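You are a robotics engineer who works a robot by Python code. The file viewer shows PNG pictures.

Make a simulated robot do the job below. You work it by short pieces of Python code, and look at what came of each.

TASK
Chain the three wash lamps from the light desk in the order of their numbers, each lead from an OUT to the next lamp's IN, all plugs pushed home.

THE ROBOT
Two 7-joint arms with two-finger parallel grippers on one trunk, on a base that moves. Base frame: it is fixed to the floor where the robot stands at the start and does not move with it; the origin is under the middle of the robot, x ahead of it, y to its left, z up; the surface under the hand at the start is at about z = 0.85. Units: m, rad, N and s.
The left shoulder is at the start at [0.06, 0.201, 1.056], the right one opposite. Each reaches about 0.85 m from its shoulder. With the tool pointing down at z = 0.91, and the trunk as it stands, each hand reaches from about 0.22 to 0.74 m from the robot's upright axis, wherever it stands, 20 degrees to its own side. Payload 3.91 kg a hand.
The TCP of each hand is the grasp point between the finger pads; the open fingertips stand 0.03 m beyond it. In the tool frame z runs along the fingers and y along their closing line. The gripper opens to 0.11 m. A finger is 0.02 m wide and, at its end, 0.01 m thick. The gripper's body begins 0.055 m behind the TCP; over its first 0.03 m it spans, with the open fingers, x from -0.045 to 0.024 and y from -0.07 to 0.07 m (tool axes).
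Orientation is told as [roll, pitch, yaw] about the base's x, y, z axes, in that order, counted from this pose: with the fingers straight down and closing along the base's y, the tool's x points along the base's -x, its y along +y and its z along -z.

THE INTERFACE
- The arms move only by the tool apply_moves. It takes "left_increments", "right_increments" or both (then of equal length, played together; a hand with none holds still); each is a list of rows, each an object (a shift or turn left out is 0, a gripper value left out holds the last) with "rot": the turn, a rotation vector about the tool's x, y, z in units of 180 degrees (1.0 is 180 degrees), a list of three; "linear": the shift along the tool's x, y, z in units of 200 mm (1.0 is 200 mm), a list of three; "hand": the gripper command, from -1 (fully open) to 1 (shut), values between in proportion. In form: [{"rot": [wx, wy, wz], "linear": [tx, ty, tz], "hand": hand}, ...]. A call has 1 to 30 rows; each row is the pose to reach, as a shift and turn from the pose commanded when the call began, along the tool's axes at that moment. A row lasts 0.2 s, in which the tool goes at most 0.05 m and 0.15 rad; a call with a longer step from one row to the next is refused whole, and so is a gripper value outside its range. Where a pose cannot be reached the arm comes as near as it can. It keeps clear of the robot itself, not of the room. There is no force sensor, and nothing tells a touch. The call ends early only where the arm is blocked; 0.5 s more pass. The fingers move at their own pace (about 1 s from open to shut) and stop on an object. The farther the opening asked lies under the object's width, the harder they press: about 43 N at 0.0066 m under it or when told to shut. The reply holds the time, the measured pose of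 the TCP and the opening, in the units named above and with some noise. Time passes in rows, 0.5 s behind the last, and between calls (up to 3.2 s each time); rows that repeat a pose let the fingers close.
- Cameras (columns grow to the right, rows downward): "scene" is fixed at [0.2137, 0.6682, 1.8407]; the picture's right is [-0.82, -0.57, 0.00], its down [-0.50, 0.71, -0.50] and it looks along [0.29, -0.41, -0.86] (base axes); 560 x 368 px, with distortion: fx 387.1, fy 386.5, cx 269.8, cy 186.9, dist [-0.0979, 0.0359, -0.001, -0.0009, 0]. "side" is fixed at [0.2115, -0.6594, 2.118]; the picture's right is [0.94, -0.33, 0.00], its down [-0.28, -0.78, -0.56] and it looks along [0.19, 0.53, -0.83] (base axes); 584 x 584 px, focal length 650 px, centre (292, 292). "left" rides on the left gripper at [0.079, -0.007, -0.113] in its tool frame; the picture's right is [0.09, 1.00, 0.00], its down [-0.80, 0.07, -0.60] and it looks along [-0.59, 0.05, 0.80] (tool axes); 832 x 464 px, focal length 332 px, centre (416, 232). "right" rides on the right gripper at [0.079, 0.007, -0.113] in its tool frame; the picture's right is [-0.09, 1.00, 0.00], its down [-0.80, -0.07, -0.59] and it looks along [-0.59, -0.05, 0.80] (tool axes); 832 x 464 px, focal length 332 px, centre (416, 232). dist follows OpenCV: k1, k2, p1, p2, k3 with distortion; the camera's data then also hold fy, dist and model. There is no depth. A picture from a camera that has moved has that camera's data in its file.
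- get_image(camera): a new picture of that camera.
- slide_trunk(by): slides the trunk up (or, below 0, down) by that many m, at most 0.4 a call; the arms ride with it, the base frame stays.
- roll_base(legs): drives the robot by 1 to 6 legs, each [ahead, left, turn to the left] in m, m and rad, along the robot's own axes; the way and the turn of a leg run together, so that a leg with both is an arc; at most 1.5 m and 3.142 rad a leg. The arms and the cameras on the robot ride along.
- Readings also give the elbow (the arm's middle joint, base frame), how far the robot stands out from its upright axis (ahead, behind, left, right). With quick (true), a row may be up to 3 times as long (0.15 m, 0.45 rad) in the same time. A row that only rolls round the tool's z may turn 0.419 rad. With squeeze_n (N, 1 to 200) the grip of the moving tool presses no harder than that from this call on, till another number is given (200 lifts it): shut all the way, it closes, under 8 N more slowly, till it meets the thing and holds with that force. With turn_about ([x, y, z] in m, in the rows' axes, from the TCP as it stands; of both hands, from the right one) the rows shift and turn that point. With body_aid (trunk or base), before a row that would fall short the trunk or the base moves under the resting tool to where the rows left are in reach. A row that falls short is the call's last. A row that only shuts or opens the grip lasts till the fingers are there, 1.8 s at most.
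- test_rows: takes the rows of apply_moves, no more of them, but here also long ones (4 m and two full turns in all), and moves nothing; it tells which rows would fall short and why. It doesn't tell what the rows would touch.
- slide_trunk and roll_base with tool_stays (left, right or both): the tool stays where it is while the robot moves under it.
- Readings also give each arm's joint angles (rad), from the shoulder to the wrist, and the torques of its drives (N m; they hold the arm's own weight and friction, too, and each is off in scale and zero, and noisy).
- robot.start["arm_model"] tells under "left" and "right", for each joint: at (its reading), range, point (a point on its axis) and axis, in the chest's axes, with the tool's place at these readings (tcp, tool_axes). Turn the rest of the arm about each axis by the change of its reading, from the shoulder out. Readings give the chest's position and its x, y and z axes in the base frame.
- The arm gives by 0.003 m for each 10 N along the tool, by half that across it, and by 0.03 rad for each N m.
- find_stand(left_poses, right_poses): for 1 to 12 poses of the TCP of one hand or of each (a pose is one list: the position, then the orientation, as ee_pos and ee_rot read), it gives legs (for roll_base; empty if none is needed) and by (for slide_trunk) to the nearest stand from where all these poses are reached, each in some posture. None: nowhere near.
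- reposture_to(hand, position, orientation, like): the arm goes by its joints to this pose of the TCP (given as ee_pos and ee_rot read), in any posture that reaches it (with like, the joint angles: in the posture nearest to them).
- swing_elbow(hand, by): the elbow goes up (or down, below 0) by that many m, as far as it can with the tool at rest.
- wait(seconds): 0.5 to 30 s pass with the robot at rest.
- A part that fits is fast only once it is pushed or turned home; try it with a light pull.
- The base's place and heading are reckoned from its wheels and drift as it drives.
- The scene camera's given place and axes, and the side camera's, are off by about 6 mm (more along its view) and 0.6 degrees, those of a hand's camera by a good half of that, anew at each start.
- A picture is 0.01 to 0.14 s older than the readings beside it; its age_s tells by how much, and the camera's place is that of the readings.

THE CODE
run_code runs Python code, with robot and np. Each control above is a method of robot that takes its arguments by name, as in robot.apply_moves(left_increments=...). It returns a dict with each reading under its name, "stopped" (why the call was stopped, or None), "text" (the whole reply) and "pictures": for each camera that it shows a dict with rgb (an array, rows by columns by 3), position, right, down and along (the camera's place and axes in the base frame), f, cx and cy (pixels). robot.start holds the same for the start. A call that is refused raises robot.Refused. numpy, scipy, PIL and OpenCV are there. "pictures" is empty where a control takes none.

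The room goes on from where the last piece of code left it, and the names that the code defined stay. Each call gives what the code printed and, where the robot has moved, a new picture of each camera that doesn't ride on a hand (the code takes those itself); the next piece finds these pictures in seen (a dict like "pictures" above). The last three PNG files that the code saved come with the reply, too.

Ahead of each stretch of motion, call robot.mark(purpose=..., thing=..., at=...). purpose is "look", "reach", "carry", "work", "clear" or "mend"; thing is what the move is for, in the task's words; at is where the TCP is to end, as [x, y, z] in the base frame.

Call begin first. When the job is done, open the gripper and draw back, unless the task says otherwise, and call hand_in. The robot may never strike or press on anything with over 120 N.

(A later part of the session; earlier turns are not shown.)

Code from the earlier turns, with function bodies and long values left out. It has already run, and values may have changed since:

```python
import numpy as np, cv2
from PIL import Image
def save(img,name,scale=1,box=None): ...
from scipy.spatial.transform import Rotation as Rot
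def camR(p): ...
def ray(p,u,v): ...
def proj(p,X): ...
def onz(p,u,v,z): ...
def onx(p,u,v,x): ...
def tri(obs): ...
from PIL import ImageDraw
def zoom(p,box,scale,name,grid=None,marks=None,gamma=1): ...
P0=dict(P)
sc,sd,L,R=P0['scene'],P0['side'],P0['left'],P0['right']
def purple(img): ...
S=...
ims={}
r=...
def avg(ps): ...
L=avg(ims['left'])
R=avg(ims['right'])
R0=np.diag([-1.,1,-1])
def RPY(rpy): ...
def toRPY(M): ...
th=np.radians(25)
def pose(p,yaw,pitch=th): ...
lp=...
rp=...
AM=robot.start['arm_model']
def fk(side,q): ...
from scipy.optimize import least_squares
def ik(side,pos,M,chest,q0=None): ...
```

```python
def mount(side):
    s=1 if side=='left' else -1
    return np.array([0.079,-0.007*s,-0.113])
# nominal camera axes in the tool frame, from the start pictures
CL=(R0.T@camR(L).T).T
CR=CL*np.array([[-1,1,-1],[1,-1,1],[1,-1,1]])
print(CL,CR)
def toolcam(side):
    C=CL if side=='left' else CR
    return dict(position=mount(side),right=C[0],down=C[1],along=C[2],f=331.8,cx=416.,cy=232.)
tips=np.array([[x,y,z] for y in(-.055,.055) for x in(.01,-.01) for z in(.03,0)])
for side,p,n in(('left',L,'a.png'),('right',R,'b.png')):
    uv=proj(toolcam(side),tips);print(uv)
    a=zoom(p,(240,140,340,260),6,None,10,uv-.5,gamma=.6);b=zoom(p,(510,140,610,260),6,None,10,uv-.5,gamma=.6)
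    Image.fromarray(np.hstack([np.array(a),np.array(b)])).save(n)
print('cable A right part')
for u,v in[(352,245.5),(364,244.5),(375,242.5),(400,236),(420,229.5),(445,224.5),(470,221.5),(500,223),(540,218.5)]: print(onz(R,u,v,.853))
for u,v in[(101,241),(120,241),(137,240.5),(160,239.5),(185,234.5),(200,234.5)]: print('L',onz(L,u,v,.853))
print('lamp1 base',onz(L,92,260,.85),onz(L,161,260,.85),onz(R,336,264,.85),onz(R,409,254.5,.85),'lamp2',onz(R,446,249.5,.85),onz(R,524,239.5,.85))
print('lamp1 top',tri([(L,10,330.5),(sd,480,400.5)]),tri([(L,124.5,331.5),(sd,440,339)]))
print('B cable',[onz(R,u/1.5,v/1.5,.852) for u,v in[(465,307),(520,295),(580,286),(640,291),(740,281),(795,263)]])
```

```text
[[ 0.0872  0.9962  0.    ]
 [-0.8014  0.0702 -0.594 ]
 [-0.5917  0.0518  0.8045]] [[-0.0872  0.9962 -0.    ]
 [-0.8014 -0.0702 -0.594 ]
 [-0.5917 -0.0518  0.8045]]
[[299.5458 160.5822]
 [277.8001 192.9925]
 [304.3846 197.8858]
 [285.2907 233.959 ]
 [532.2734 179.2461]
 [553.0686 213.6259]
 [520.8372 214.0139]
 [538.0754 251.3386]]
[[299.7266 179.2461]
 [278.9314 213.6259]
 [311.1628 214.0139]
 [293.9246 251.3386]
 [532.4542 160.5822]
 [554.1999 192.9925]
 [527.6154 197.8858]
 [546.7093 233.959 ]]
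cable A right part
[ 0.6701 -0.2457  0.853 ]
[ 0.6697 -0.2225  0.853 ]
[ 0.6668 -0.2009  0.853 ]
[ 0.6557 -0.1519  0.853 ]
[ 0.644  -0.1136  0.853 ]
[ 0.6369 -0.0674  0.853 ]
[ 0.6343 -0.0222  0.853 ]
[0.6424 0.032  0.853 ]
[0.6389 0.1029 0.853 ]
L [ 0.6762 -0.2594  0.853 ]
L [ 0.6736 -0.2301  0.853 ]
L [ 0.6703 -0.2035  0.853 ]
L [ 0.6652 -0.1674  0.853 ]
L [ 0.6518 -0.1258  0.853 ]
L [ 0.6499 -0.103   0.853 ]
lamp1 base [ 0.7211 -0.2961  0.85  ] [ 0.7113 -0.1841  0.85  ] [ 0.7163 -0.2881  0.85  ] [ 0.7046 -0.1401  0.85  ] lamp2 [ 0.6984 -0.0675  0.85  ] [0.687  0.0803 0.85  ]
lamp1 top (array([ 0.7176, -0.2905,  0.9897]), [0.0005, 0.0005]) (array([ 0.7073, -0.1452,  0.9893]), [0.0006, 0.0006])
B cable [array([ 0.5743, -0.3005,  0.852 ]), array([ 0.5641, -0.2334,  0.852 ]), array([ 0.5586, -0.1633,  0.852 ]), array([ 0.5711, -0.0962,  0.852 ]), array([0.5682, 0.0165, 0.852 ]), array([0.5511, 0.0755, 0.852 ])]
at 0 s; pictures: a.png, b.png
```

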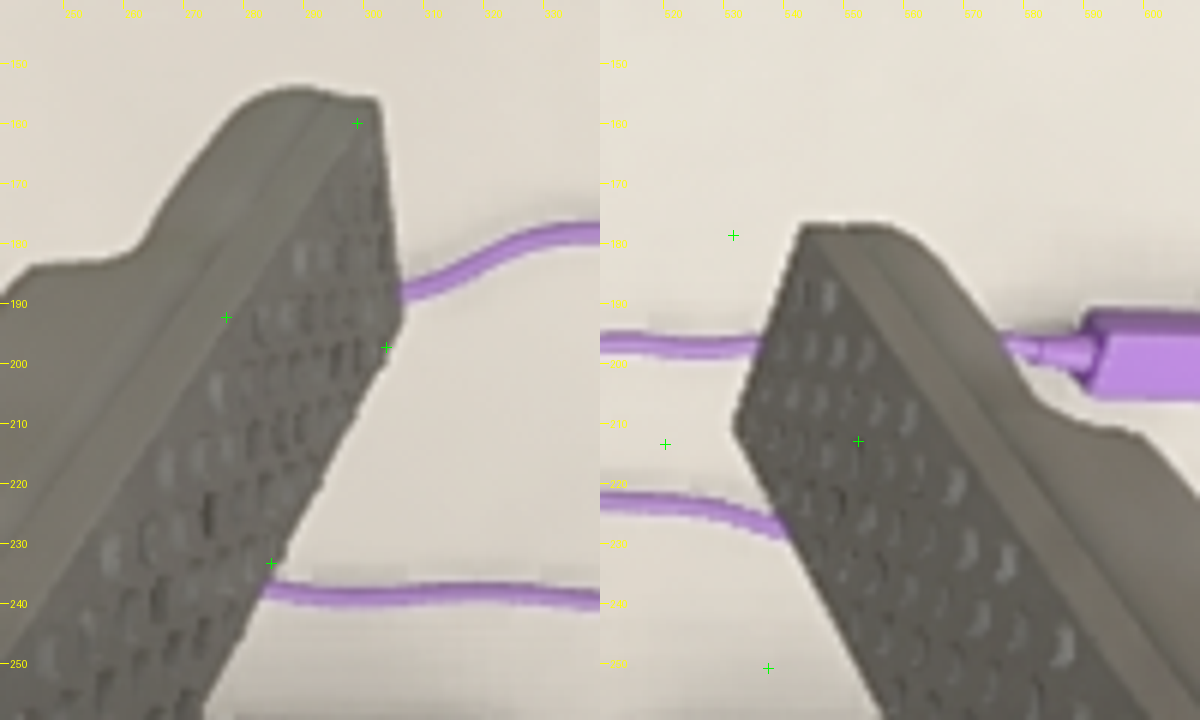

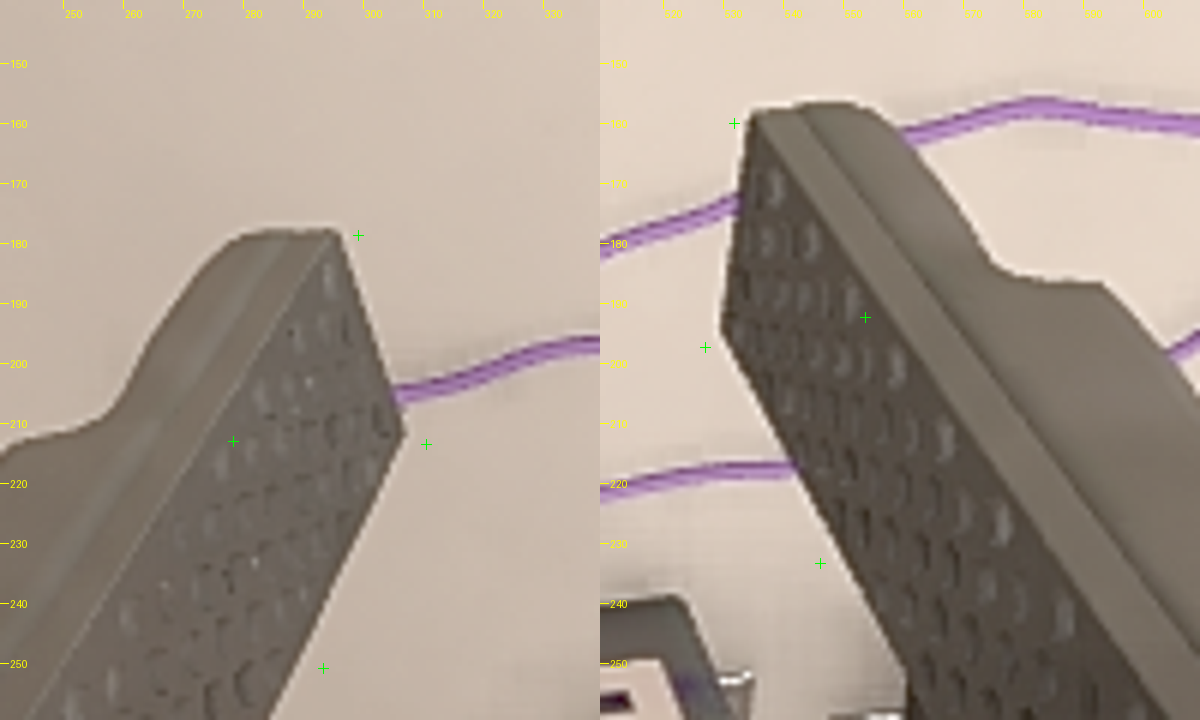

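```python
from scipy.interpolate import CubicSpline, PchipInterpolator
st=robot.start
def fkread(r,side):
    p,M,_=fk(side,np.array(r[side+'_joint angles']));A=np.array(r['chest axes']).T
    return np.array(r['chest position'])+A@p,A@M
def campose(p,side):
    C=CL if side=='left' else CR
    M=camR(p).T@C;M=Rot.from_matrix(M).as_matrix()
    return p['position']-M@mount(side),M
for s,p in(('left',L),('right',R)):
    print(s,fkread(st,s)[0],toRPY(fkread(st,s)[1]),campose(p,s)[0],toRPY(campose(p,s)[1]),st[s+'_ee_pos'])
cmd={'left':[np.array([.3957,.205,1.145]),RPY([0,0,0])],'right':[np.array([.365,-.0963,1.233]),RPY([0,0,0])]}
grip={'left':-1.,'right':-1.}
def g_of(w): return float(np.clip(1-2*w/.11,-1,1))
def ori(yaw,pitch=25,roll=0): return Rot.from_euler('xyz',np.radians([roll,-pitch,yaw])).as_matrix()@R0
def tcp_of(tip,M): return np.array(tip,float)-.03*M[:,2]
def mkpath(side,wps):
    # wps: list of (pos,M,grip or None); gives dense samples along a smooth curve and their cost in rows
    p0,M0=cmd[side];ps=[p0];rs=[np.zeros(3)];gs=[grip[side]]
    for p,M,g in wps:
        ps.append(np.array(p,float));rs.append(Rot.from_matrix(M@M0.T).as_rotvec());gs.append(gs[-1] if g is None else g)
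    ps=np.array(ps);rs=np.array(rs)
    d=np.maximum(np.maximum(np.linalg.norm(np.diff(ps,axis=0),axis=1),np.linalg.norm(np.diff(rs,axis=0),axis=1)/3),1e-4)
    t=np.r_[0,np.cumsum(d)];tt=np.linspace(0,t[-1],400)
    Y=PchipInterpolator(t,np.c_[ps,rs,gs])(tt)
    c=np.maximum(np.maximum(np.linalg.norm(np.diff(Y[:,:3],axis=0),axis=1),np.linalg.norm(np.diff(Y[:,3:6],axis=0),axis=1)/3),1e-9)
    return Y,np.r_[0,np.cumsum(c)]
def ease(n):
    v=np.minimum(1,np.minimum(np.arange(1,n+1),np.arange(n,0,-1))/3.);return np.cumsum(v)/v.sum()
def plan(left=None,right=None,step=.042,n=None):
    W={s:w for s,w in(('left',left),('right',right)) if w}
    pa={s:mkpath(s,w) for s,w in W.items()}
    if n is None:
        Lm=max(c[-1] for Y,c in pa.values());n=1
        while np.diff(np.r_[0,ease(n)]).max()*Lm>step: n+=1
    out={};end={}
    for s,(Y,c) in pa.items():
        p0,M0=cmd[s];rows=[]
        for e in ease(n):
            y=np.array([np.interp(e*c[-1],c,Y[:,k]) for k in range(7)])
            rows.append(dict(linear=list(map(float,M0.T@(y[:3]-p0)/.2)),rot=list(map(float,M0.T@y[3:6]/np.pi)),hand=float(np.clip(y[6],-1,1))))
        out[s+'_increments']=rows;end[s]=(y[:3],Rot.from_rotvec(y[3:6]).as_matrix()@M0,float(np.clip(y[6],-1,1)))
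    return out,end
LOG=[]
def report(r,sides=('left','right')):
    print('t',r['t'],'stopped',r['stopped'])
    for s in sides:
        pf,Mf=fkread(r,s)
        print(s,'cmd',cmd[s][0],'read-cmd mm',((np.array(r[s+'_ee_pos'])-cmd[s][0])*1e3).round(1),'fk-cmd',((pf-cmd[s][0])*1e3).round(1),'rot',Rot.from_matrix(RPY(r[s+'_ee_rot'])@cmd[s][1].T).as_rotvec().round(3),'w',r[s+'_grip_width'],'tq',r[s+'_joint torques'])
def go(left=None,right=None,step=.042,n=None,**kw):
    global last
    rows,end=plan(left,right,step,n)
    r=robot.apply_moves(**rows,**kw);last=r
    for s,(p,M,g) in end.items(): cmd[s]=[p,M];grip[s]=g
    LOG.append(({k:v for k,v in r.items() if k!='pictures'},{s:(cmd[s][0].copy(),cmd[s][1].copy()) for s in cmd}))
    if r['stopped']: print(r['text'])
    report(r,end.keys());return r
def test(left=None,right=None,step=.042):
    rows,end=plan(left,right,step);print(len(list(rows.values())[0]),'rows',robot.test_rows(**rows)['text'])
V={}
def snap(side,name,n=3):
    p=avg([robot.get_image(camera=side)['pictures'][side] for i in range(n)])
    p['side']=side;p['cmd']=(cmd[side][0].copy(),cmd[side][1].copy());p['read']=LOG[-1][0];V[name]=p;return p
a=onz(L,671.5,221.5,.862);b=onz(L,694.5,221,.862);print(a,b,np.degrees(np.arctan2(*(b-a)[1::-1])))
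ML=ori(95);MR=ori(-55,30)
wl=[(tcp_of([.565,.585,.905],ML),ML,g_of(.05))]
wr=[(tcp_of([.63,-.135,.91],MR),MR,g_of(.03))]
test(wl,wr)
```

```text
left [0.3942 0.2049 1.1448] [ 0.0009 -0.0009 -0.0002] [0.3976 0.2057 1.1449] [0. 0. 0.] [0.3953, 0.2048, 1.1452]
right [ 0.3632 -0.097   1.2331] [ 0.0008 -0.0007  0.0009] [ 0.3652 -0.0968  1.2333] [ 0.0012 -0.0002 -0.0009] [0.3655, -0.0956, 1.2318]
[0.5586 0.5914 0.862 ] [0.5549 0.6241 0.862 ] 96.53352508989998
16 rows every row is in reach
at 0 s; pictures: scene, side
```

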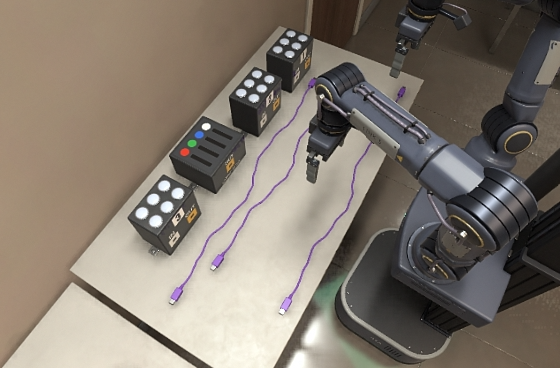

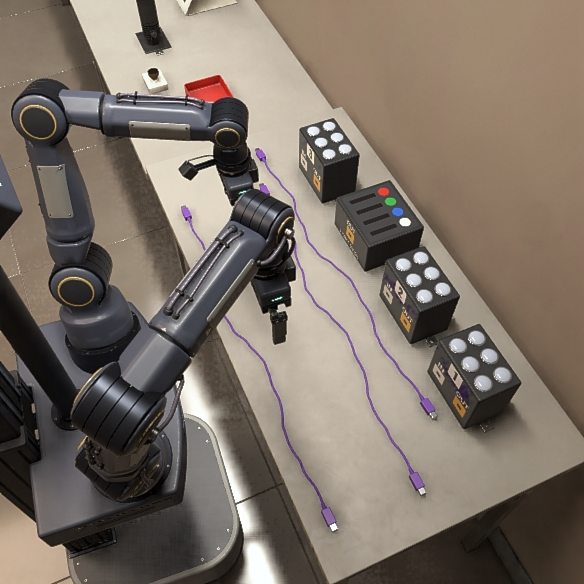

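```python
ML=ori(96)
wl=[(tcp_of([.563,.592,.905],ML),ML,g_of(.05))]
robot.mark(purpose='reach',thing='first lead (plugs at both ends)',at=list(map(float,wl[-1][0])))
r=go(wl,wr)
print(r['text'])
a=snap('left','L1');b=snap('right','R1')
for s,p in(('left',a),('right',b)): print(campose(p,s)[0]-cmd[s][0],Rot.from_matrix(campose(p,s)[1]@cmd[s][1].T).as_rotvec())
zoom(a,(0,0,832,464),1.6,'a.png',50);zoom(b,(0,0,832,464),1.6,'b.png',50)
```

```text
t 4.8 stopped None
left cmd [0.5643 0.5794 0.9322] read-cmd mm [-2.5  0.4  0.7] fk-cmd [-3.   0.   1.4] rot [-0.002  0.001 -0.004] w 0.0502 tq [-6.53, -19.22, -1.11, -5.87, -0.38, -0.05, -0.05]
right cmd [ 0.6214 -0.1227  0.936 ] read-cmd mm [-1.9  1.9  1.1] fk-cmd [-2.1 -0.5  1.3] rot [-0.001 -0.001 -0.003] w 0.0302 tq [-7.35, -22.57, -0.22, -4.7, -0.58, -0.03, -0.08]
t: 4.8
left_ee_pos: [0.5618, 0.5798, 0.9329]
left_ee_rot: [0.001, -0.434, 1.671]
left_grip_width: 0.0502
left_joint angles: [0.281, 0.909, -0.44, 0.869, -0.401, 1.077, 1.314]
left_joint torques: [-6.53, -19.22, -1.11, -5.87, -0.38, -0.05, -0.05]
left_elbow: [0.3156, 0.3442, 1.2296]
right_ee_pos: [0.6195, -0.1208, 0.9371]
right_ee_rot: [0.0, -0.525, -0.963]
right_grip_width: 0.0302
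right_joint angles: [-0.506, 0.997, -0.309, 1.25, -0.709, 0.99, 1.669]
right_joint torques: [-7.35, -22.57, -0.22, -4.7, -0.58, -0.03, -0.08]
right_elbow: [0.3072, -0.1335, 1.2769]
left joints allow a turn about the tool's z of: [4.538, -1.92]
right joints allow a turn about the tool's z of: [2.269, -4.887]
trunk travel left (down, up): [-0.5, 0.09]
robot x, y, heading: [-0.0009, 0.0021, 0.0]
stands out: [0.662, 0.287, 0.604, 0.295]
chest position: [0.0034, 0.0002, 1.0556]
chest axes: [[1.0, 0.0, -0.0027], [0.0, 1.0, -0.0011], [0.0027, 0.0011, 1.0]]
[-0.0003  0.0012 -0.0001] [-0.0033  0.0026 -0.0033]
[-0.0011  0.0004  0.0016] [-0.0031 -0.0032 -0.0018]
at 5 s; pictures: scene, side, a.png, b.png
```

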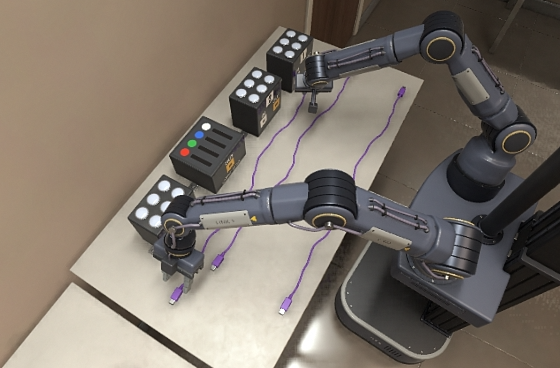

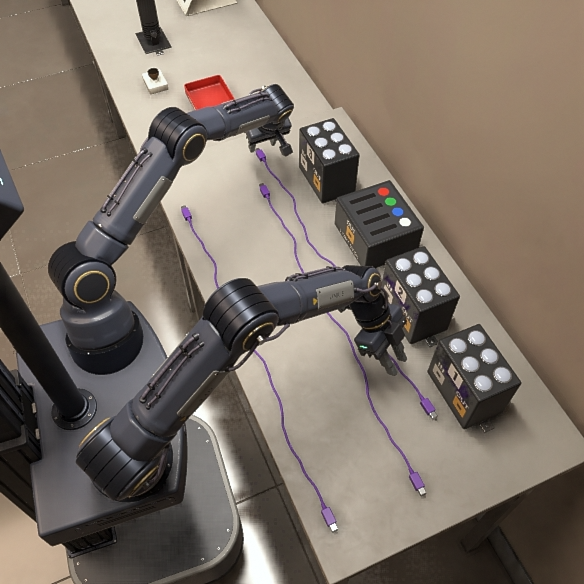

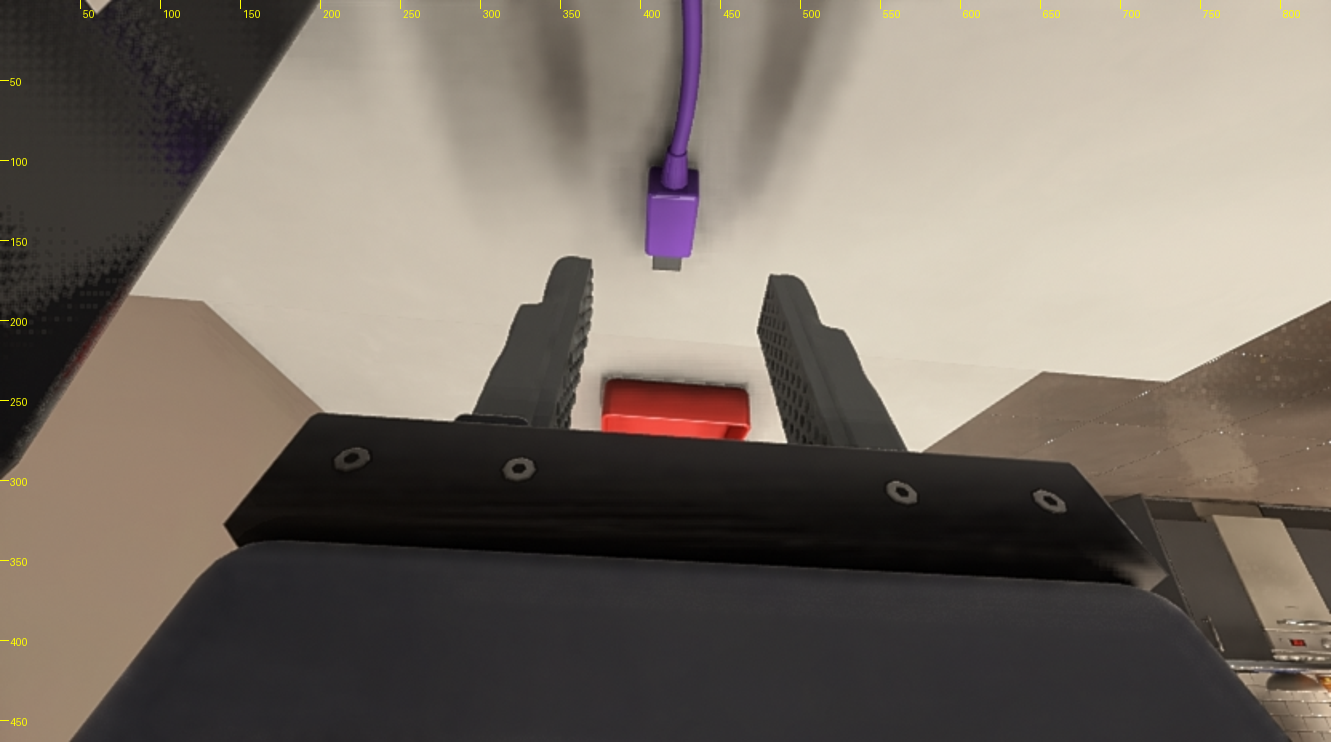

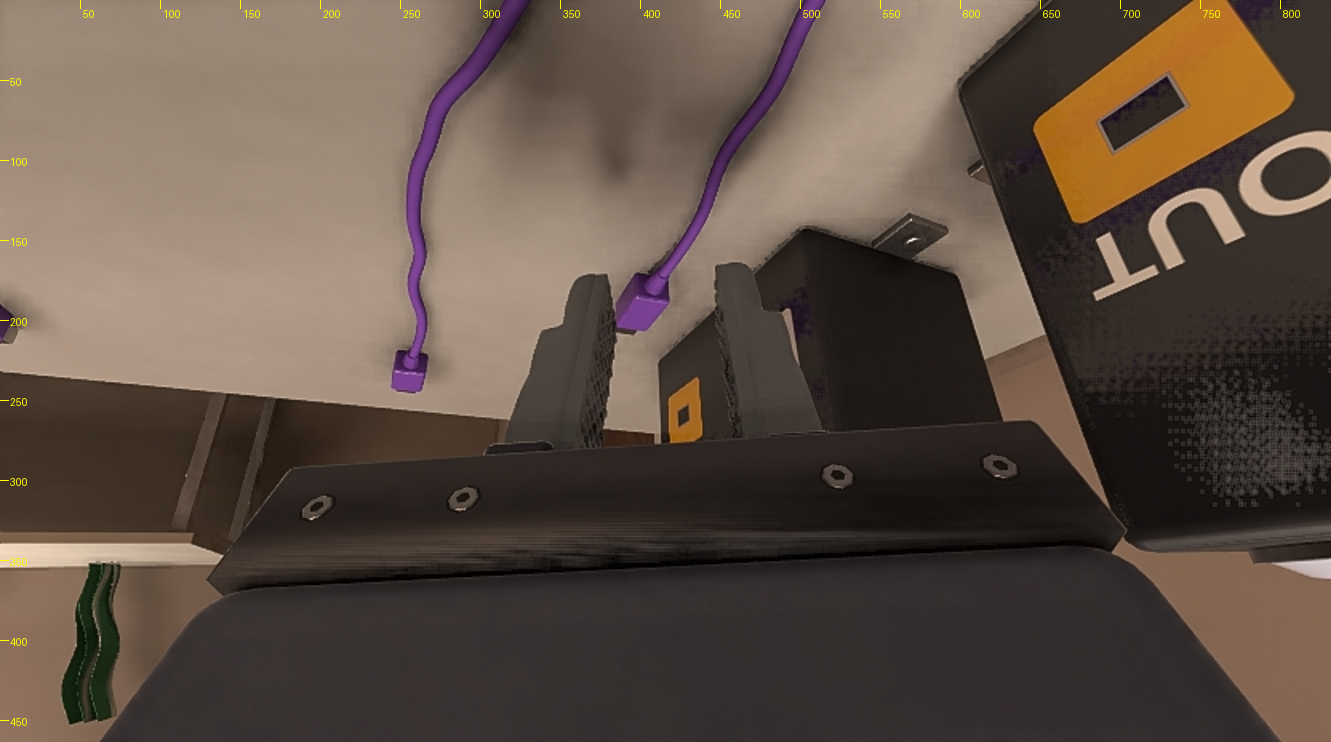

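```python
zoom(V['L1'],(350,85,500,215),8,'a.png',10,gamma=.8)
zoom(V['R1'],(360,130,520,285),7,'b.png',10,gamma=.7)
zoom(V['R1'],(590,0,832,160),5,'c.png',10,gamma=.8)
```

```text
at 5 s; pictures: a.png, b.png, c.png
```

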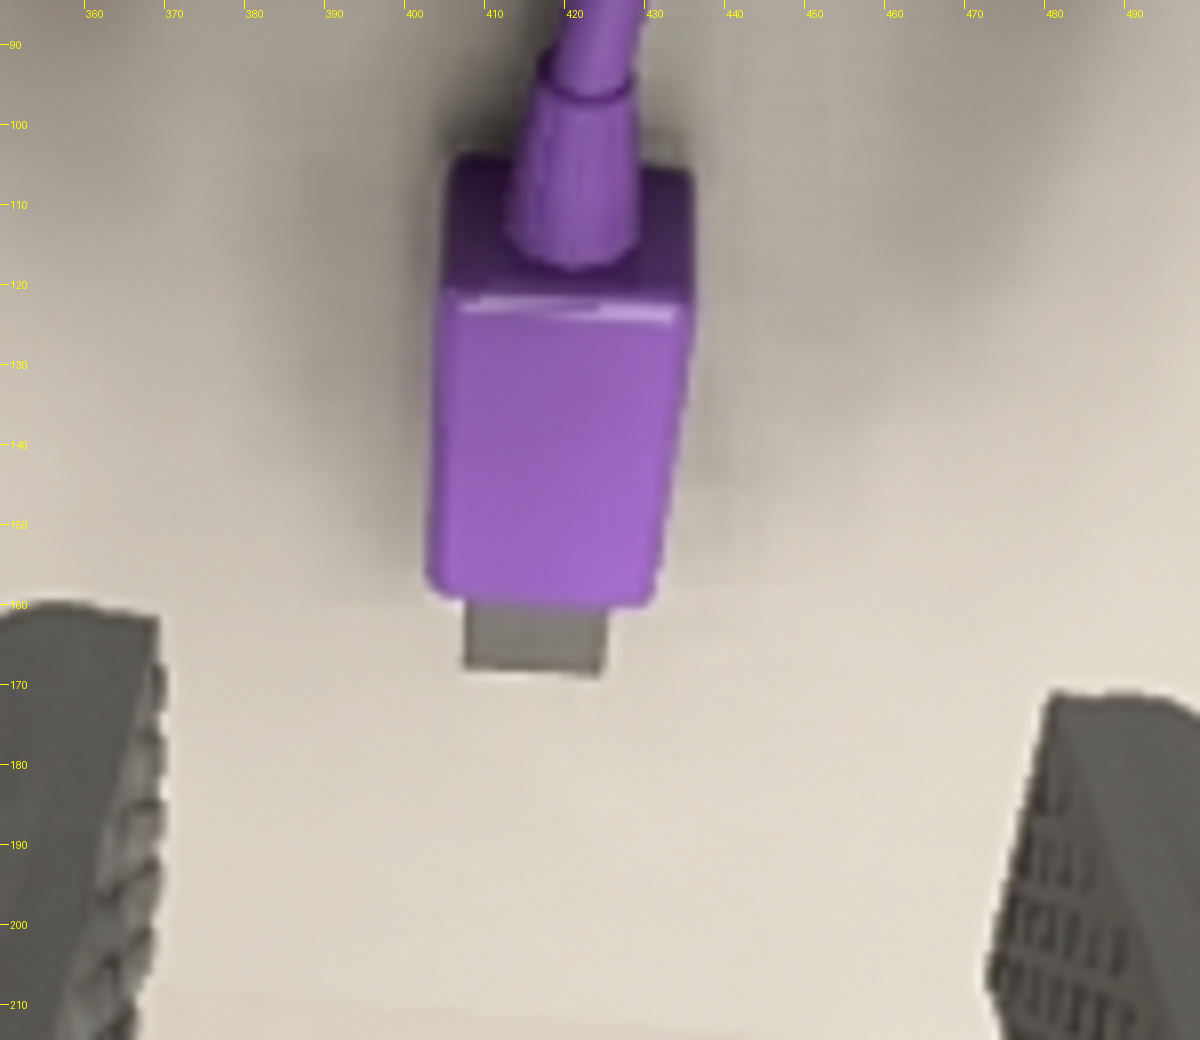

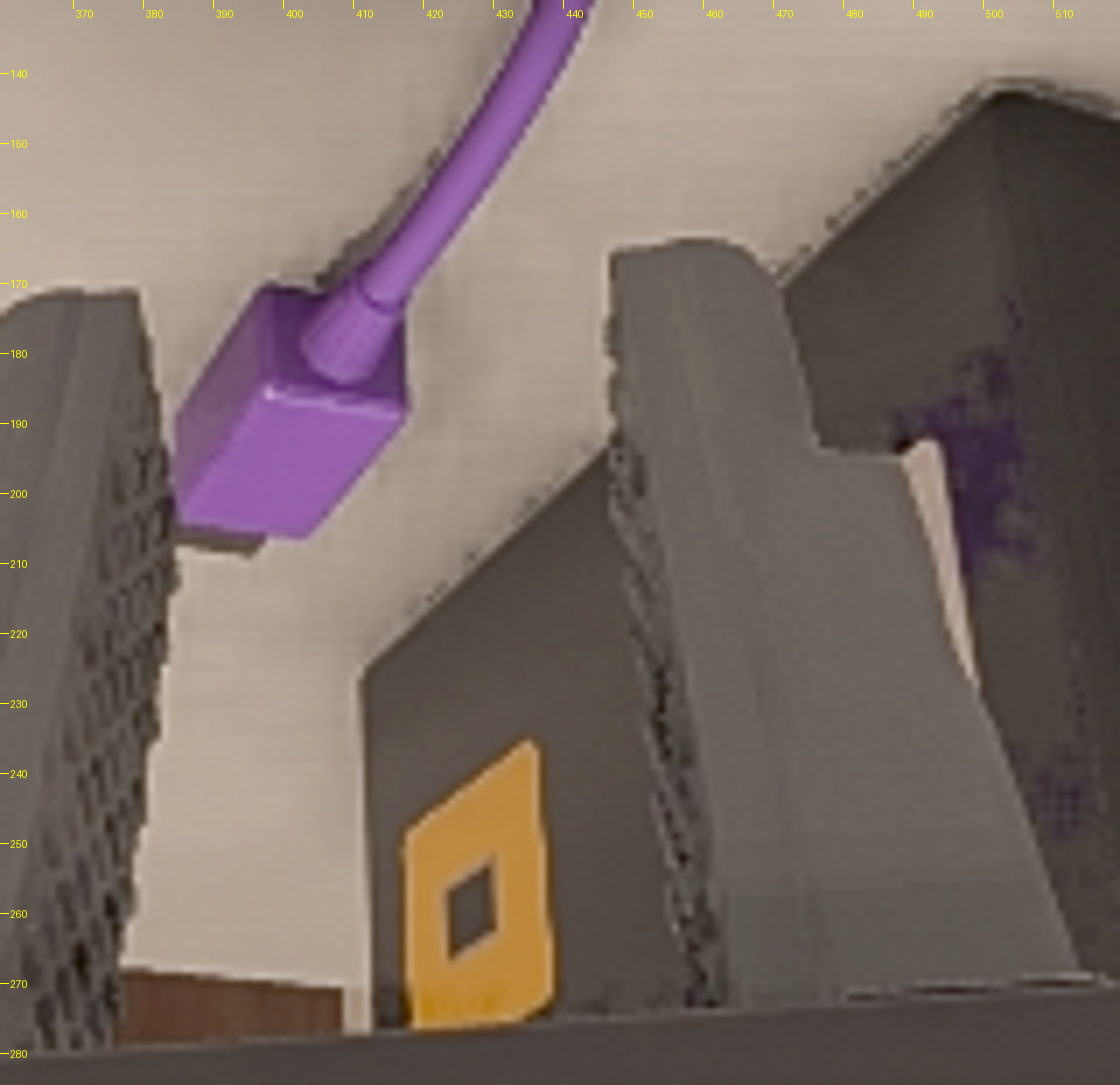

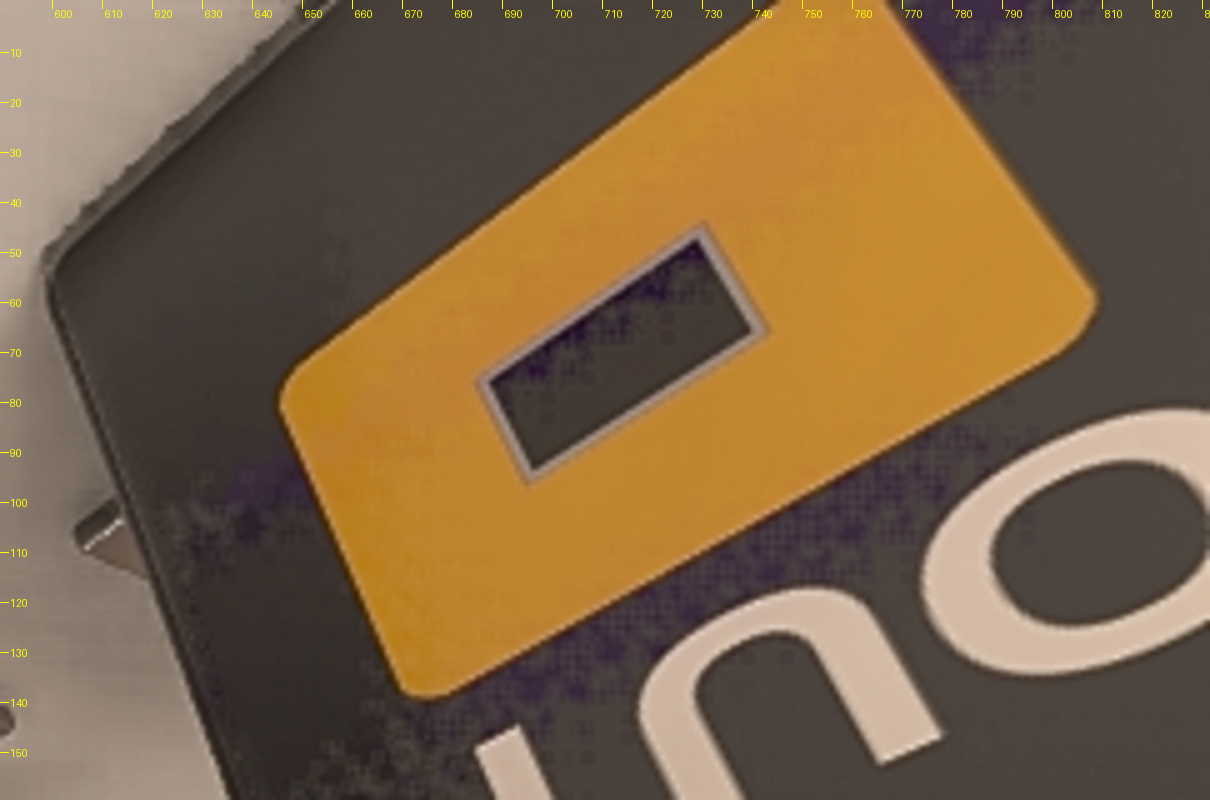

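```python
from scipy.ndimage import map_coordinates
from scipy.spatial import ConvexHull
for n,p,s in(('L0',L,'left'),('R0',R,'right')):
    p['side']=s;p['read']={k:v for k,v in st.items() if k not in('pictures','arm_model')};V[n]=p
V['L0']['cmd']=(np.array([.3957,.205,1.145]),RPY([0,0,0]));V['R0']['cmd']=(np.array([.365,-.0963,1.233]),RPY([0,0,0]))
PAR={};PRI={}
def addpar(k,v,s): PAR[k]=np.array(v,float);PRI[k]=(np.array(v,float),np.array(s,float)*np.ones(len(v)))
for s in('left','right'):
    addpar('m_'+s,[0]*6,[.0035]*3+[.006]*3);addpar('o_'+s,[0]*6,[.002]*3+[.002]*3)
addpar('fing',[.0008,.01],[.0005,.0005])
addpar('table',[.85],[.01])
addpar('lab',[.042,.034,.013,.007],[.005,.005,.003,.003])
addpar('plug',[.034,.02,.012,.012,.012,.005],[.004,.003,.003,.003,.003,.002])
addpar('face',[np.radians(4.85)],[.01])
addpar('sz',[.903],[.01])
for k,v in {'1out':[.714,-.254],'1in':[.7075,-.175],'2out':[.696,-.034],'2in':[.689,.045],'dout':[.672,.228],'3out':[.657,.418],'3in':[.650,.497]}.items(): addpar('s_'+k,v+[0],[.01,.01,.0003])
def addview(n): addpar('v_'+n,[0]*6,[.0008]*3+[.002]*3)
def rv(w): return cv2.Rodrigues(np.array(w,float))[0]
def toolpose(n,Q):
    p=V[n];d=Q['v_'+n]+Q['o_'+p['side']]
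    return p['cmd'][0]+d[:3],rv(d[3:])@p['cmd'][1]
def cam_tool(side,Q):
    m=Q['m_'+side];C=(CL if side=='left' else CR)@rv(m[3:]).T
    return mount(side)+m[:3],C
def cam(n,Q=None):
    Q=Q or PAR;t,M=toolpose(n,Q);c,C=cam_tool(V[n]['side'],Q);C=C@M.T
    return dict(position=t+M@c,right=C[0],down=C[1],along=C[2],f=331.8,cx=416.,cy=232.,rgb=V[n]['rgb'])
def camT(side,Q=None):
    c,C=cam_tool(side,Q or PAR);return dict(position=c,right=C[0],down=C[1],along=C[2],f=331.8,cx=416.,cy=232.)
def sockframe(k,Q):
    a=Q['face'][0];s=Q['s_'+k]
    return np.array([s[0],s[1],Q['sz'][0]+s[2]]),rv([0,0,a])
def plugframe(k,n,Q):
    v=Q[k]
    if len(v)==3: return np.array([v[0],v[1],Q['table'][0]+Q['plug'][2]/2]),rv([0,0,v[2]])
    t,M=toolpose(n,Q)   # held: pose in the tool frame
    return t+M@v[:3],M@HOLD0@rv(v[3:])
HOLD0=ori(0).T
RB=.0015
def objpts(kind,k,n,Q,loc):
    # loc: rows [part, a,b,c] in normalised coordinates
    if kind=='sock':
        o,M=sockframe(k,Q);l=Q['lab'];sz=np.where(loc[:,:1]==0,[[0,l[0]/2,l[1]/2]],[[0,l[2]/2,l[3]/2]])
        return o+(loc[:,1:]*sz)@M.T
    o,M=plugframe(k,n,Q);d=Q['plug']
    X=np.where(loc[:,:1]==0,loc[:,1:]*(d[:3]/2-RB),loc[:,1:]*d[3:]/2+[d[0]/2+d[3]/2,0,0])
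    return o+X@M.T
BOX=np.array([[a,b,c] for a in(-1,1) for b in(-1,1) for c in(-1,1)],float)
def pj(c,X): return np.atleast_2d(proj(c,X))
def samples(kind,k,n,Q):
    c=cam(n,Q);segs=[]
    if kind=='sock':
        for part,e in((0,.75),(1,.75)):
            for s in(-1,1):
                segs+= [(part,np.array([0,-e,s]),np.array([0,e,s])),(part,np.array([0,s,-e]),np.array([0,s,e]))]
        hb=None
    else:
        for part in(0,1):
            uv=pj(c,objpts(kind,k,n,Q,np.c_[np.full(8,part),BOX]));h=ConvexHull(uv).vertices
            if part==0: hb=uv[h].astype(np.float32)
            for i,j in zip(h,np.roll(h,-1)):
                a,b=BOX[i],BOX[j];segs.append((part,a+(b-a)*.1,a+(b-a)*.9))
    LOC=[];NN=[]
    for part,a,b in segs:
        uv=pj(c,objpts(kind,k,n,Q,np.c_[[part]*3,[a,b,np.zeros(3)]]));ln=np.linalg.norm(uv[1]-uv[0])
        if ln<2: continue
        t=(uv[1]-uv[0])/ln;nn=np.array([t[1],-t[0]])
        if nn@(uv[0]-uv[2])<0: nn=-nn
        for f in np.linspace(0,1,int(np.clip(ln/2,2,14))): LOC.append(np.r_[part,a+(b-a)*f]);NN.append(nn)
    LOC=np.array(LOC);NN=np.array(NN)
    if hb is not None:
        uv=edgepos(kind,k,n,Q,LOC,NN);rr=RB*331.8/np.linalg.norm(plugframe(k,n,Q)[0]-c['position'])
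        keep=[l[0]==0 or cv2.pointPolygonTest(hb,(float(u[0]),float(u[1])),True)<-rr-1.5 for l,u in zip(LOC,uv)]
        LOC,NN=LOC[keep],NN[keep]
    return LOC,NN
def edgepos(kind,k,n,Q,LOC,NN,c=None):
    c=c or cam(n,Q);X=objpts(kind,k,n,Q,LOC);uv=pj(c,X)
    if kind=='plug':
        z=(X-c['position'])@c['along'];rel=(uv-[416,232])/331.8
        uv=uv+NN*((LOC[:,0]==0)*RB*331.8/z*np.sqrt(1+(rel*NN).sum(1)**2))[:,None]
    return uv
def ispur(c): return (c[...,2]-c[...,1]>.18*c[...,2]+4)&(c[...,0]>c[...,1])
def measure(kind,k,n,rad):
    LOC,NN=samples(kind,k,n,PAR);uv=edgepos(kind,k,n,PAR,LOC,NN);img=V[n]['rgb'].astype(float)
    ss=np.arange(-rad-2,rad+2.01,.25);pts=uv[:,None]+NN[:,None]*ss[None,:,None]-.5
    pr=np.stack([map_coordinates(img[...,ch],[pts[...,1],pts[...,0]],order=1,mode='nearest') for ch in range(3)],-1)
    out=[]
    for i in range(len(uv)):
        if not(3<uv[i,0]<829 and 3<uv[i,1]<461): continue
        p=pr[i];lum=p@[.3,.59,.11];d=lum[4:]-lum[:-4];s2=ss[2:-2]
        if kind=='sock': g=-d if LOC[i,0]==0 else d
        elif LOC[i,0]==0:
            pu=(p[:,2]-p[:,1])/(p.sum(1)+40);dp=-(pu[4:]-pu[:-4]);j0=np.argmax(dp*(np.abs(s2)<=rad))
            if dp[j0]<.015: continue
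            g=np.abs(d)*(np.abs(s2-s2[j0])<=1.0)
        else: g=np.abs(d)
        g=g*(np.abs(s2)<=rad+.5);j=int(np.argmax(g))
        if g[j]<8 or abs(s2[j])>rad: continue
        a,b=p[max(j+2-7,0)],p[min(j+2+7,len(p)-1)]
        if kind=='sock':
            br,dk=(a,b) if LOC[i,0]==0 else (b,a)
            if br[0]<1.5*dk[0] or br[0]<90 or ispur(br): continue
        elif LOC[i,0]==0:
            if not ispur(a) or ispur(b): continue
        elif ispur(a) or ispur(b): continue
        gg=np.abs(d) if kind=='plug' else np.maximum(g,0)
        lo,hi=max(j-4,0),min(j+5,len(g));w=np.maximum(gg[lo:hi]-.5*gg[j],0);s=(w*s2[lo:hi]).sum()/w.sum()
        out.append((i,s))
    if not out: return None
    I=np.array([o[0] for o in out]);S_=np.array([o[1] for o in out])
    return LOC[I],NN[I],uv[I]+NN[I]*S_[:,None]
OBS={};PTS=[];FING=[]
def resid(Q,keys,views):
    rs=[]
    cams={n:cam(n,Q) for n in views}
    for (kind,k,n),m in OBS.items():
        if m is None or n not in views: continue
        e=((edgepos(kind,k,n,Q,m[0],m[1],cams[n])-m[2])*m[1]).sum(1)/.4
        rs.append(np.sign(e)*np.sqrt(2*np.log1p(e*e/2)))
    for k,n,u,v,sg in PTS:
        if n in views:
            X=np.r_[Q[k],Q['table']] if len(Q[k])==2 else Q[k]
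            rs.append((proj(cams[n],X)-[u+.5,v+.5])/sg)
    for side,w,sx,sy,u,v in FING:
        rs.append((proj(camT(side,Q),np.array([sx*Q['fing'][1],sy*(w/2+Q['fing'][0]),.03]))-[u+.5,v+.5])/.6)
    for n in views:
        t,M=toolpose(n,Q);p=V[n];s=p['side']
        if 'meas' not in p: p['meas']=[campose(p,s),(np.array(p['read'][s+'_ee_pos']),RPY(p['read'][s+'_ee_rot']))]
        for t2,M2 in p['meas']: rs.append((t-t2)/.0012);rs.append(cv2.Rodrigues(M@M2.T)[0].ravel()/.0022)
    for k in keys: rs.append((Q[k]-PRI[k][0])/PRI[k][1])
    return np.concatenate(rs)
def solve(keys=None,views=None):
    keys=keys or list(PAR);views=views or [k[2:] for k in PAR if k.startswith('v_')]
    ix=np.cumsum([0]+[len(PAR[k]) for k in keys])
    def un(x):
        Q=dict(PAR)
        for i,k in enumerate(keys): Q[k]=x[ix[i]:ix[i+1]]*1e-3
        return Q
    s=least_squares(lambda x:resid(un(x),keys,views),np.concatenate([PAR[k] for k in keys])*1e3,x_scale='jac',max_nfev=25,ftol=1e-5)
    PAR.update(un(s.x));sg=np.sqrt(np.diag(np.linalg.inv(s.jac.T@s.jac)))*1e-3
    return {k:sg[ix[i]:ix[i+1]] for i,k in enumerate(keys)}
def overlay(n,box,scale,name=None,gamma=.8):
    im=zoom(V[n],box,scale,None,20,gamma=gamma);d=ImageDraw.Draw(im)
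    for (kind,k,nn),m in OBS.items():
        if nn!=n: continue
        LOC,NN=samples(kind,k,n,PAR)
        for u,v in (edgepos(kind,k,n,PAR,LOC,NN)-box[:2])*scale: d.ellipse([u-1.5,v-1.5,u+1.5,v+1.5],fill=(0,255,0))
        if m is not None:
            for u,v in (m[2]-box[:2])*scale: d.ellipse([u-1,v-1,u+1,v+1],fill=(255,0,0))
    if name: im.save(name)
    return im
for n in('L0','R0','L1','R1'): addview(n)
FING+=[('left',.11,1,-1,303,156.2),('left',.11,-1,-1,306.5,193.5),('left',.11,1,1,543.3,177),('left',.11,-1,1,531.7,211.5),
('left',.05,1,-1,369,161.7),('left',.05,1,1,480.7,171),('left',.05,-1,1,472.5,206.5),
('right',.11,1,-1,296,178),('right',.11,-1,-1,307.3,212),('right',.11,1,1,534.5,158),('right',.11,-1,1,529.7,194.5),('right',.03,1,-1,379,171),('right',.03,1,1,447,166)]
addpar('p1',[.696,-.034,.903],.02);addpar('p2',[.714,-.254,.903],.02);addpar('p3',[.565,.62,.862],.02);addpar('p4',[.705,-.14],.02);addpar('p5',[.717,-.287],.02);addpar('p6',[.698,-.067],.02)
PTS+=[('p1','R1',712.3,70.5,1),('p1','R0',465.7,262.5,.5),('p2','R1',426.8,259.8,.5),('p2','R0',348,277.3,.5),('p2','L0',88.2,279.7,.5),
('p3','L1',418.7,143,1),('p3','L0',680.5,225.3,.7),('p4','R1',501,142,1.5),('p4','R0',408.7,254,1),('p5','R1',410.5,226,1),('p5','R0',335.5,263.3,1),('p5','L0',91.7,259.5,1),('p6','R1',598,53,2),('p6','R0',445.5,248.7,1)]
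sg=solve()
for k in PAR:
    if k[0] in 'mopftv': print(k,PAR[k],sg[k])
```

```text
m_left [-0.0034 -0.0046  0.0017 -0.0051  0.0026 -0.0066] [0.0006 0.0004 0.0007 0.0021 0.0036 0.0019]
o_left [-0.0003  0.0005  0.0001 -0.0006  0.0006 -0.0009] [0.0008 0.0008 0.0008 0.0013 0.0013 0.0013]
m_right [-0.0007  0.0002  0.001  -0.0007 -0.0046  0.0024] [0.0005 0.0005 0.0006 0.0029 0.0027 0.0023]
o_right [-0.0004  0.0005  0.0004 -0.0006 -0.0003 -0.0008] [0.0008 0.0008 0.0008 0.0013 0.0013 0.0013]
fing [0.001  0.0097] [0.0002 0.0001]
table [0.8528] [0.002]
plug [0.034 0.02  0.012 0.012 0.012 0.005] [0.004 0.003 0.003 0.003 0.003 0.002]
face [0.0846] [0.01]
v_L0 [ 0.0004  0.0001  0.0001  0.0009 -0.      0.0009] [0.0007 0.0007 0.0007 0.0015 0.0015 0.0015]
v_R0 [ 0.0004 -0.0002 -0.0003  0.0004  0.0008  0.0003] [0.0007 0.0007 0.0007 0.0015 0.0015 0.0015]
v_L1 [-0.0005  0.     -0.0001 -0.0015  0.0006 -0.0018] [0.0007 0.0007 0.0007 0.0015 0.0015 0.0015]
v_R1 [-0.0005  0.0003  0.0004 -0.0009 -0.0011 -0.0011] [0.0007 0.0007 0.0007 0.0015 0.0015 0.0015]
p1 [ 0.6948 -0.0344  0.8995] [0.0041 0.0009 0.003 ]
p2 [ 0.7114 -0.2529  0.9007] [0.0014 0.0019 0.0013]
p3 [0.5624 0.6086 0.8625] [0.0009 0.0028 0.003 ]
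p4 [ 0.7038 -0.1404] [0.0023 0.0019]
p5 [ 0.7163 -0.2864] [0.0022 0.003 ]
p6 [ 0.6979 -0.067 ] [0.0023 0.0013]
at 5 s; pictures: none, as the robot has not moved
```

```python
def setpar(k,v): PAR[k]=np.array(v,float)
addpar('AL',[.5635,.603,np.radians(96)],[.02,.02,.2]);addpar('AR',[.668,-.221,np.radians(-84)],[.02,.02,.2])
addpar('BL',[.532,.473,np.radians(92)],[.02,.02,.2]);addpar('BR',[.576,-.357,np.radians(-88)],[.02,.02,.2])
addpar('CL',[.320,.461,np.radians(95)],[.02,.02,.2]);addpar('CR',[.388,-.362,np.radians(-84)],[.02,.02,.2])
for k,n,u,v in[('AL','L1',419.5,133),('AR','R1',401,189),('BL','L0',602,199),('BR','R1',256,232),('CL','L0',682,18),('CR','R0',228.5,98)]:
    PAR[k][:2]=onz(cam(n),u,v,PAR['table'][0]+.006)[:2];print(k,PAR[k])
setpar('sz',[.9]);setpar('s_2out',np.r_[onx(cam('R1'),713.5,70.5,.6948)[:2],0]);setpar('s_1out',[.7114,-.2529,0])
setpar('sz',[onx(cam('R1'),713.5,70.5,.6948)[2]])
for k,u,v in[('1in',390,272.7),('2in',511,257.3),('3out',744.5,227.5),('3in',798,221)]:
    PAR['s_'+k][:2]=onz(cam('R0'),u,v,PAR['sz'][0])[:2];print(k,PAR['s_'+k])
lst=[('plug','AL','L1'),('plug','AL','L0'),('plug','AR','R1'),('plug','AR','R0'),('plug','AR','L0'),('plug','BL','L0'),('plug','BR','R1'),('plug','CL','L0'),('plug','CR','R0'),
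('sock','2out','R1'),('sock','2out','R0'),('sock','1out','R1'),('sock','1out','R0'),('sock','1out','L0'),('sock','1in','R0'),('sock','2in','R0'),('sock','3out','R0'),('sock','3in','R0')]
import time;t0=time.time()
PTS[:]=[x for x in PTS if x[0] in('p4','p5','p6')]
for k in('p1','p2','p3'): PAR.pop(k)
for rad in(4,2.5,1.5):
    for o in lst: OBS[o]=measure(*o,rad*(2 if o==('sock','2out','R1') else 1))
    sg=solve()
print(time.time()-t0)
for k in PAR: print(k,PAR[k],sg[k])
def mosaic(ims,name):
    W=sum(i.width for i in ims);H=max(i.height for i in ims);o=Image.new('RGB',(W,H));x=0
    for i in ims: o.paste(i,(x,0));x+=i.width
    o.save(name)
mosaic([overlay('L1',(385,90,455,180),8),overlay('R1',(370,160,450,285),6),overlay('R1',(235,205,280,255),8)],'a.png')
overlay('R1',(620,0,832,160),5,'b.png')
mosaic([overlay('R0',(330,225,540,290),5),overlay('R0',(715,205,825,245),5)],'c.png')
```

```text
AL [0.5632 0.6044 1.6755]
AR [ 0.6663 -0.2156 -1.4661]
BL [0.5309 0.4759 1.6057]
BR [ 0.5771 -0.35   -1.5359]
CL [0.3189 0.4667 1.6581]
CR [ 0.3899 -0.362  -1.4661]
1in [ 0.706  -0.1743  0.    ]
2in [0.6883 0.0448 0.    ]
3out [ 0.6574  0.4256 -0.    ]
3in [0.6516 0.5063 0.    ]
15.93785572052002
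m_left [-0.0034 -0.0046  0.0019 -0.0049  0.0021 -0.006 ] [0.0004 0.0003 0.0005 0.0016 0.0024 0.0015]
o_left [-0.0004  0.0004  0.0003 -0.0005  0.0007 -0.0009] [0.0007 0.0007 0.0007 0.0013 0.0013 0.0013]
m_right [-0.0009  0.0003  0.0011 -0.0002 -0.004   0.0027] [0.0004 0.0003 0.0005 0.0017 0.0016 0.0018]
o_right [-0.0004  0.0005  0.0003 -0.0005 -0.0002 -0.0008] [0.0007 0.0007 0.0007 0.0013 0.0013 0.0013]
fing [0.0009 0.0097] [0.0001 0.0001]
table [0.8504] [0.0008]
lab [0.0382 0.0343 0.0131 0.009 ] [0.0001 0.0001 0.0001 0.0001]
plug [0.0312 0.0177 0.0147 0.0122 0.0116 0.0064] [0.0002 0.0001 0.0002 0.0003 0.0002 0.0005]
face [0.0791] [0.0031]
sz [0.8995] [0.0008]
s_1out [ 0.7127 -0.2542 -0.    ] [0.0009 0.0009 0.0003]
s_1in [ 0.7058 -0.1743 -0.    ] [0.0009 0.0008 0.0003]
s_2out [ 0.6947 -0.0346  0.    ] [0.0009 0.0006 0.0003]
s_2in [ 0.6881  0.045  -0.    ] [0.001  0.0007 0.0003]
s_dout [ 0.672  0.228 -0.   ] [0.01   0.01   0.0003]
s_3out [0.6572 0.4242 0.    ] [0.0015 0.0016 0.0003]
s_3in [0.6507 0.504  0.    ] [0.0016 0.0018 0.0003]
v_L0 [ 0.0004 -0.0001 -0.0003  0.0009  0.0001  0.0008] [0.0007 0.0007 0.0006 0.0015 0.0015 0.0014]
v_R0 [ 0.0004 -0.0002 -0.0002  0.0004  0.0008  0.0002] [0.0006 0.0006 0.0006 0.0014 0.0014 0.0014]
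v_L1 [-0.0005  0.0002  0.0004 -0.0014  0.0006 -0.0017] [0.0007 0.0007 0.0006 0.0015 0.0015 0.0015]
v_R1 [-0.0005  0.0003  0.0002 -0.001  -0.001  -0.001 ] [0.0006 0.0006 0.0006 0.0014 0.0014 0.0014]
p4 [ 0.7057 -0.1418] [0.0015 0.0013]
p5 [ 0.718  -0.2891] [0.0014 0.0015]
p6 [ 0.6999 -0.0677] [0.0015 0.001 ]
AL [0.5627 0.6071 1.7036] [0.0007 0.0009 0.0036]
AR [ 0.6673 -0.2176 -1.445 ] [0.0008 0.0008 0.0072]
BL [0.5318 0.476  1.6179] [0.0006 0.0007 0.0126]
BR [ 0.5774 -0.3537 -1.5123] [0.0008 0.0014 0.0102]
CL [0.3189 0.4668 1.6595] [0.0007 0.0009 0.0061]
CR [ 0.3898 -0.3611 -1.4913] [0.0008 0.001  0.0088]
at 5 s; pictures: a.png, b.png, c.png
```

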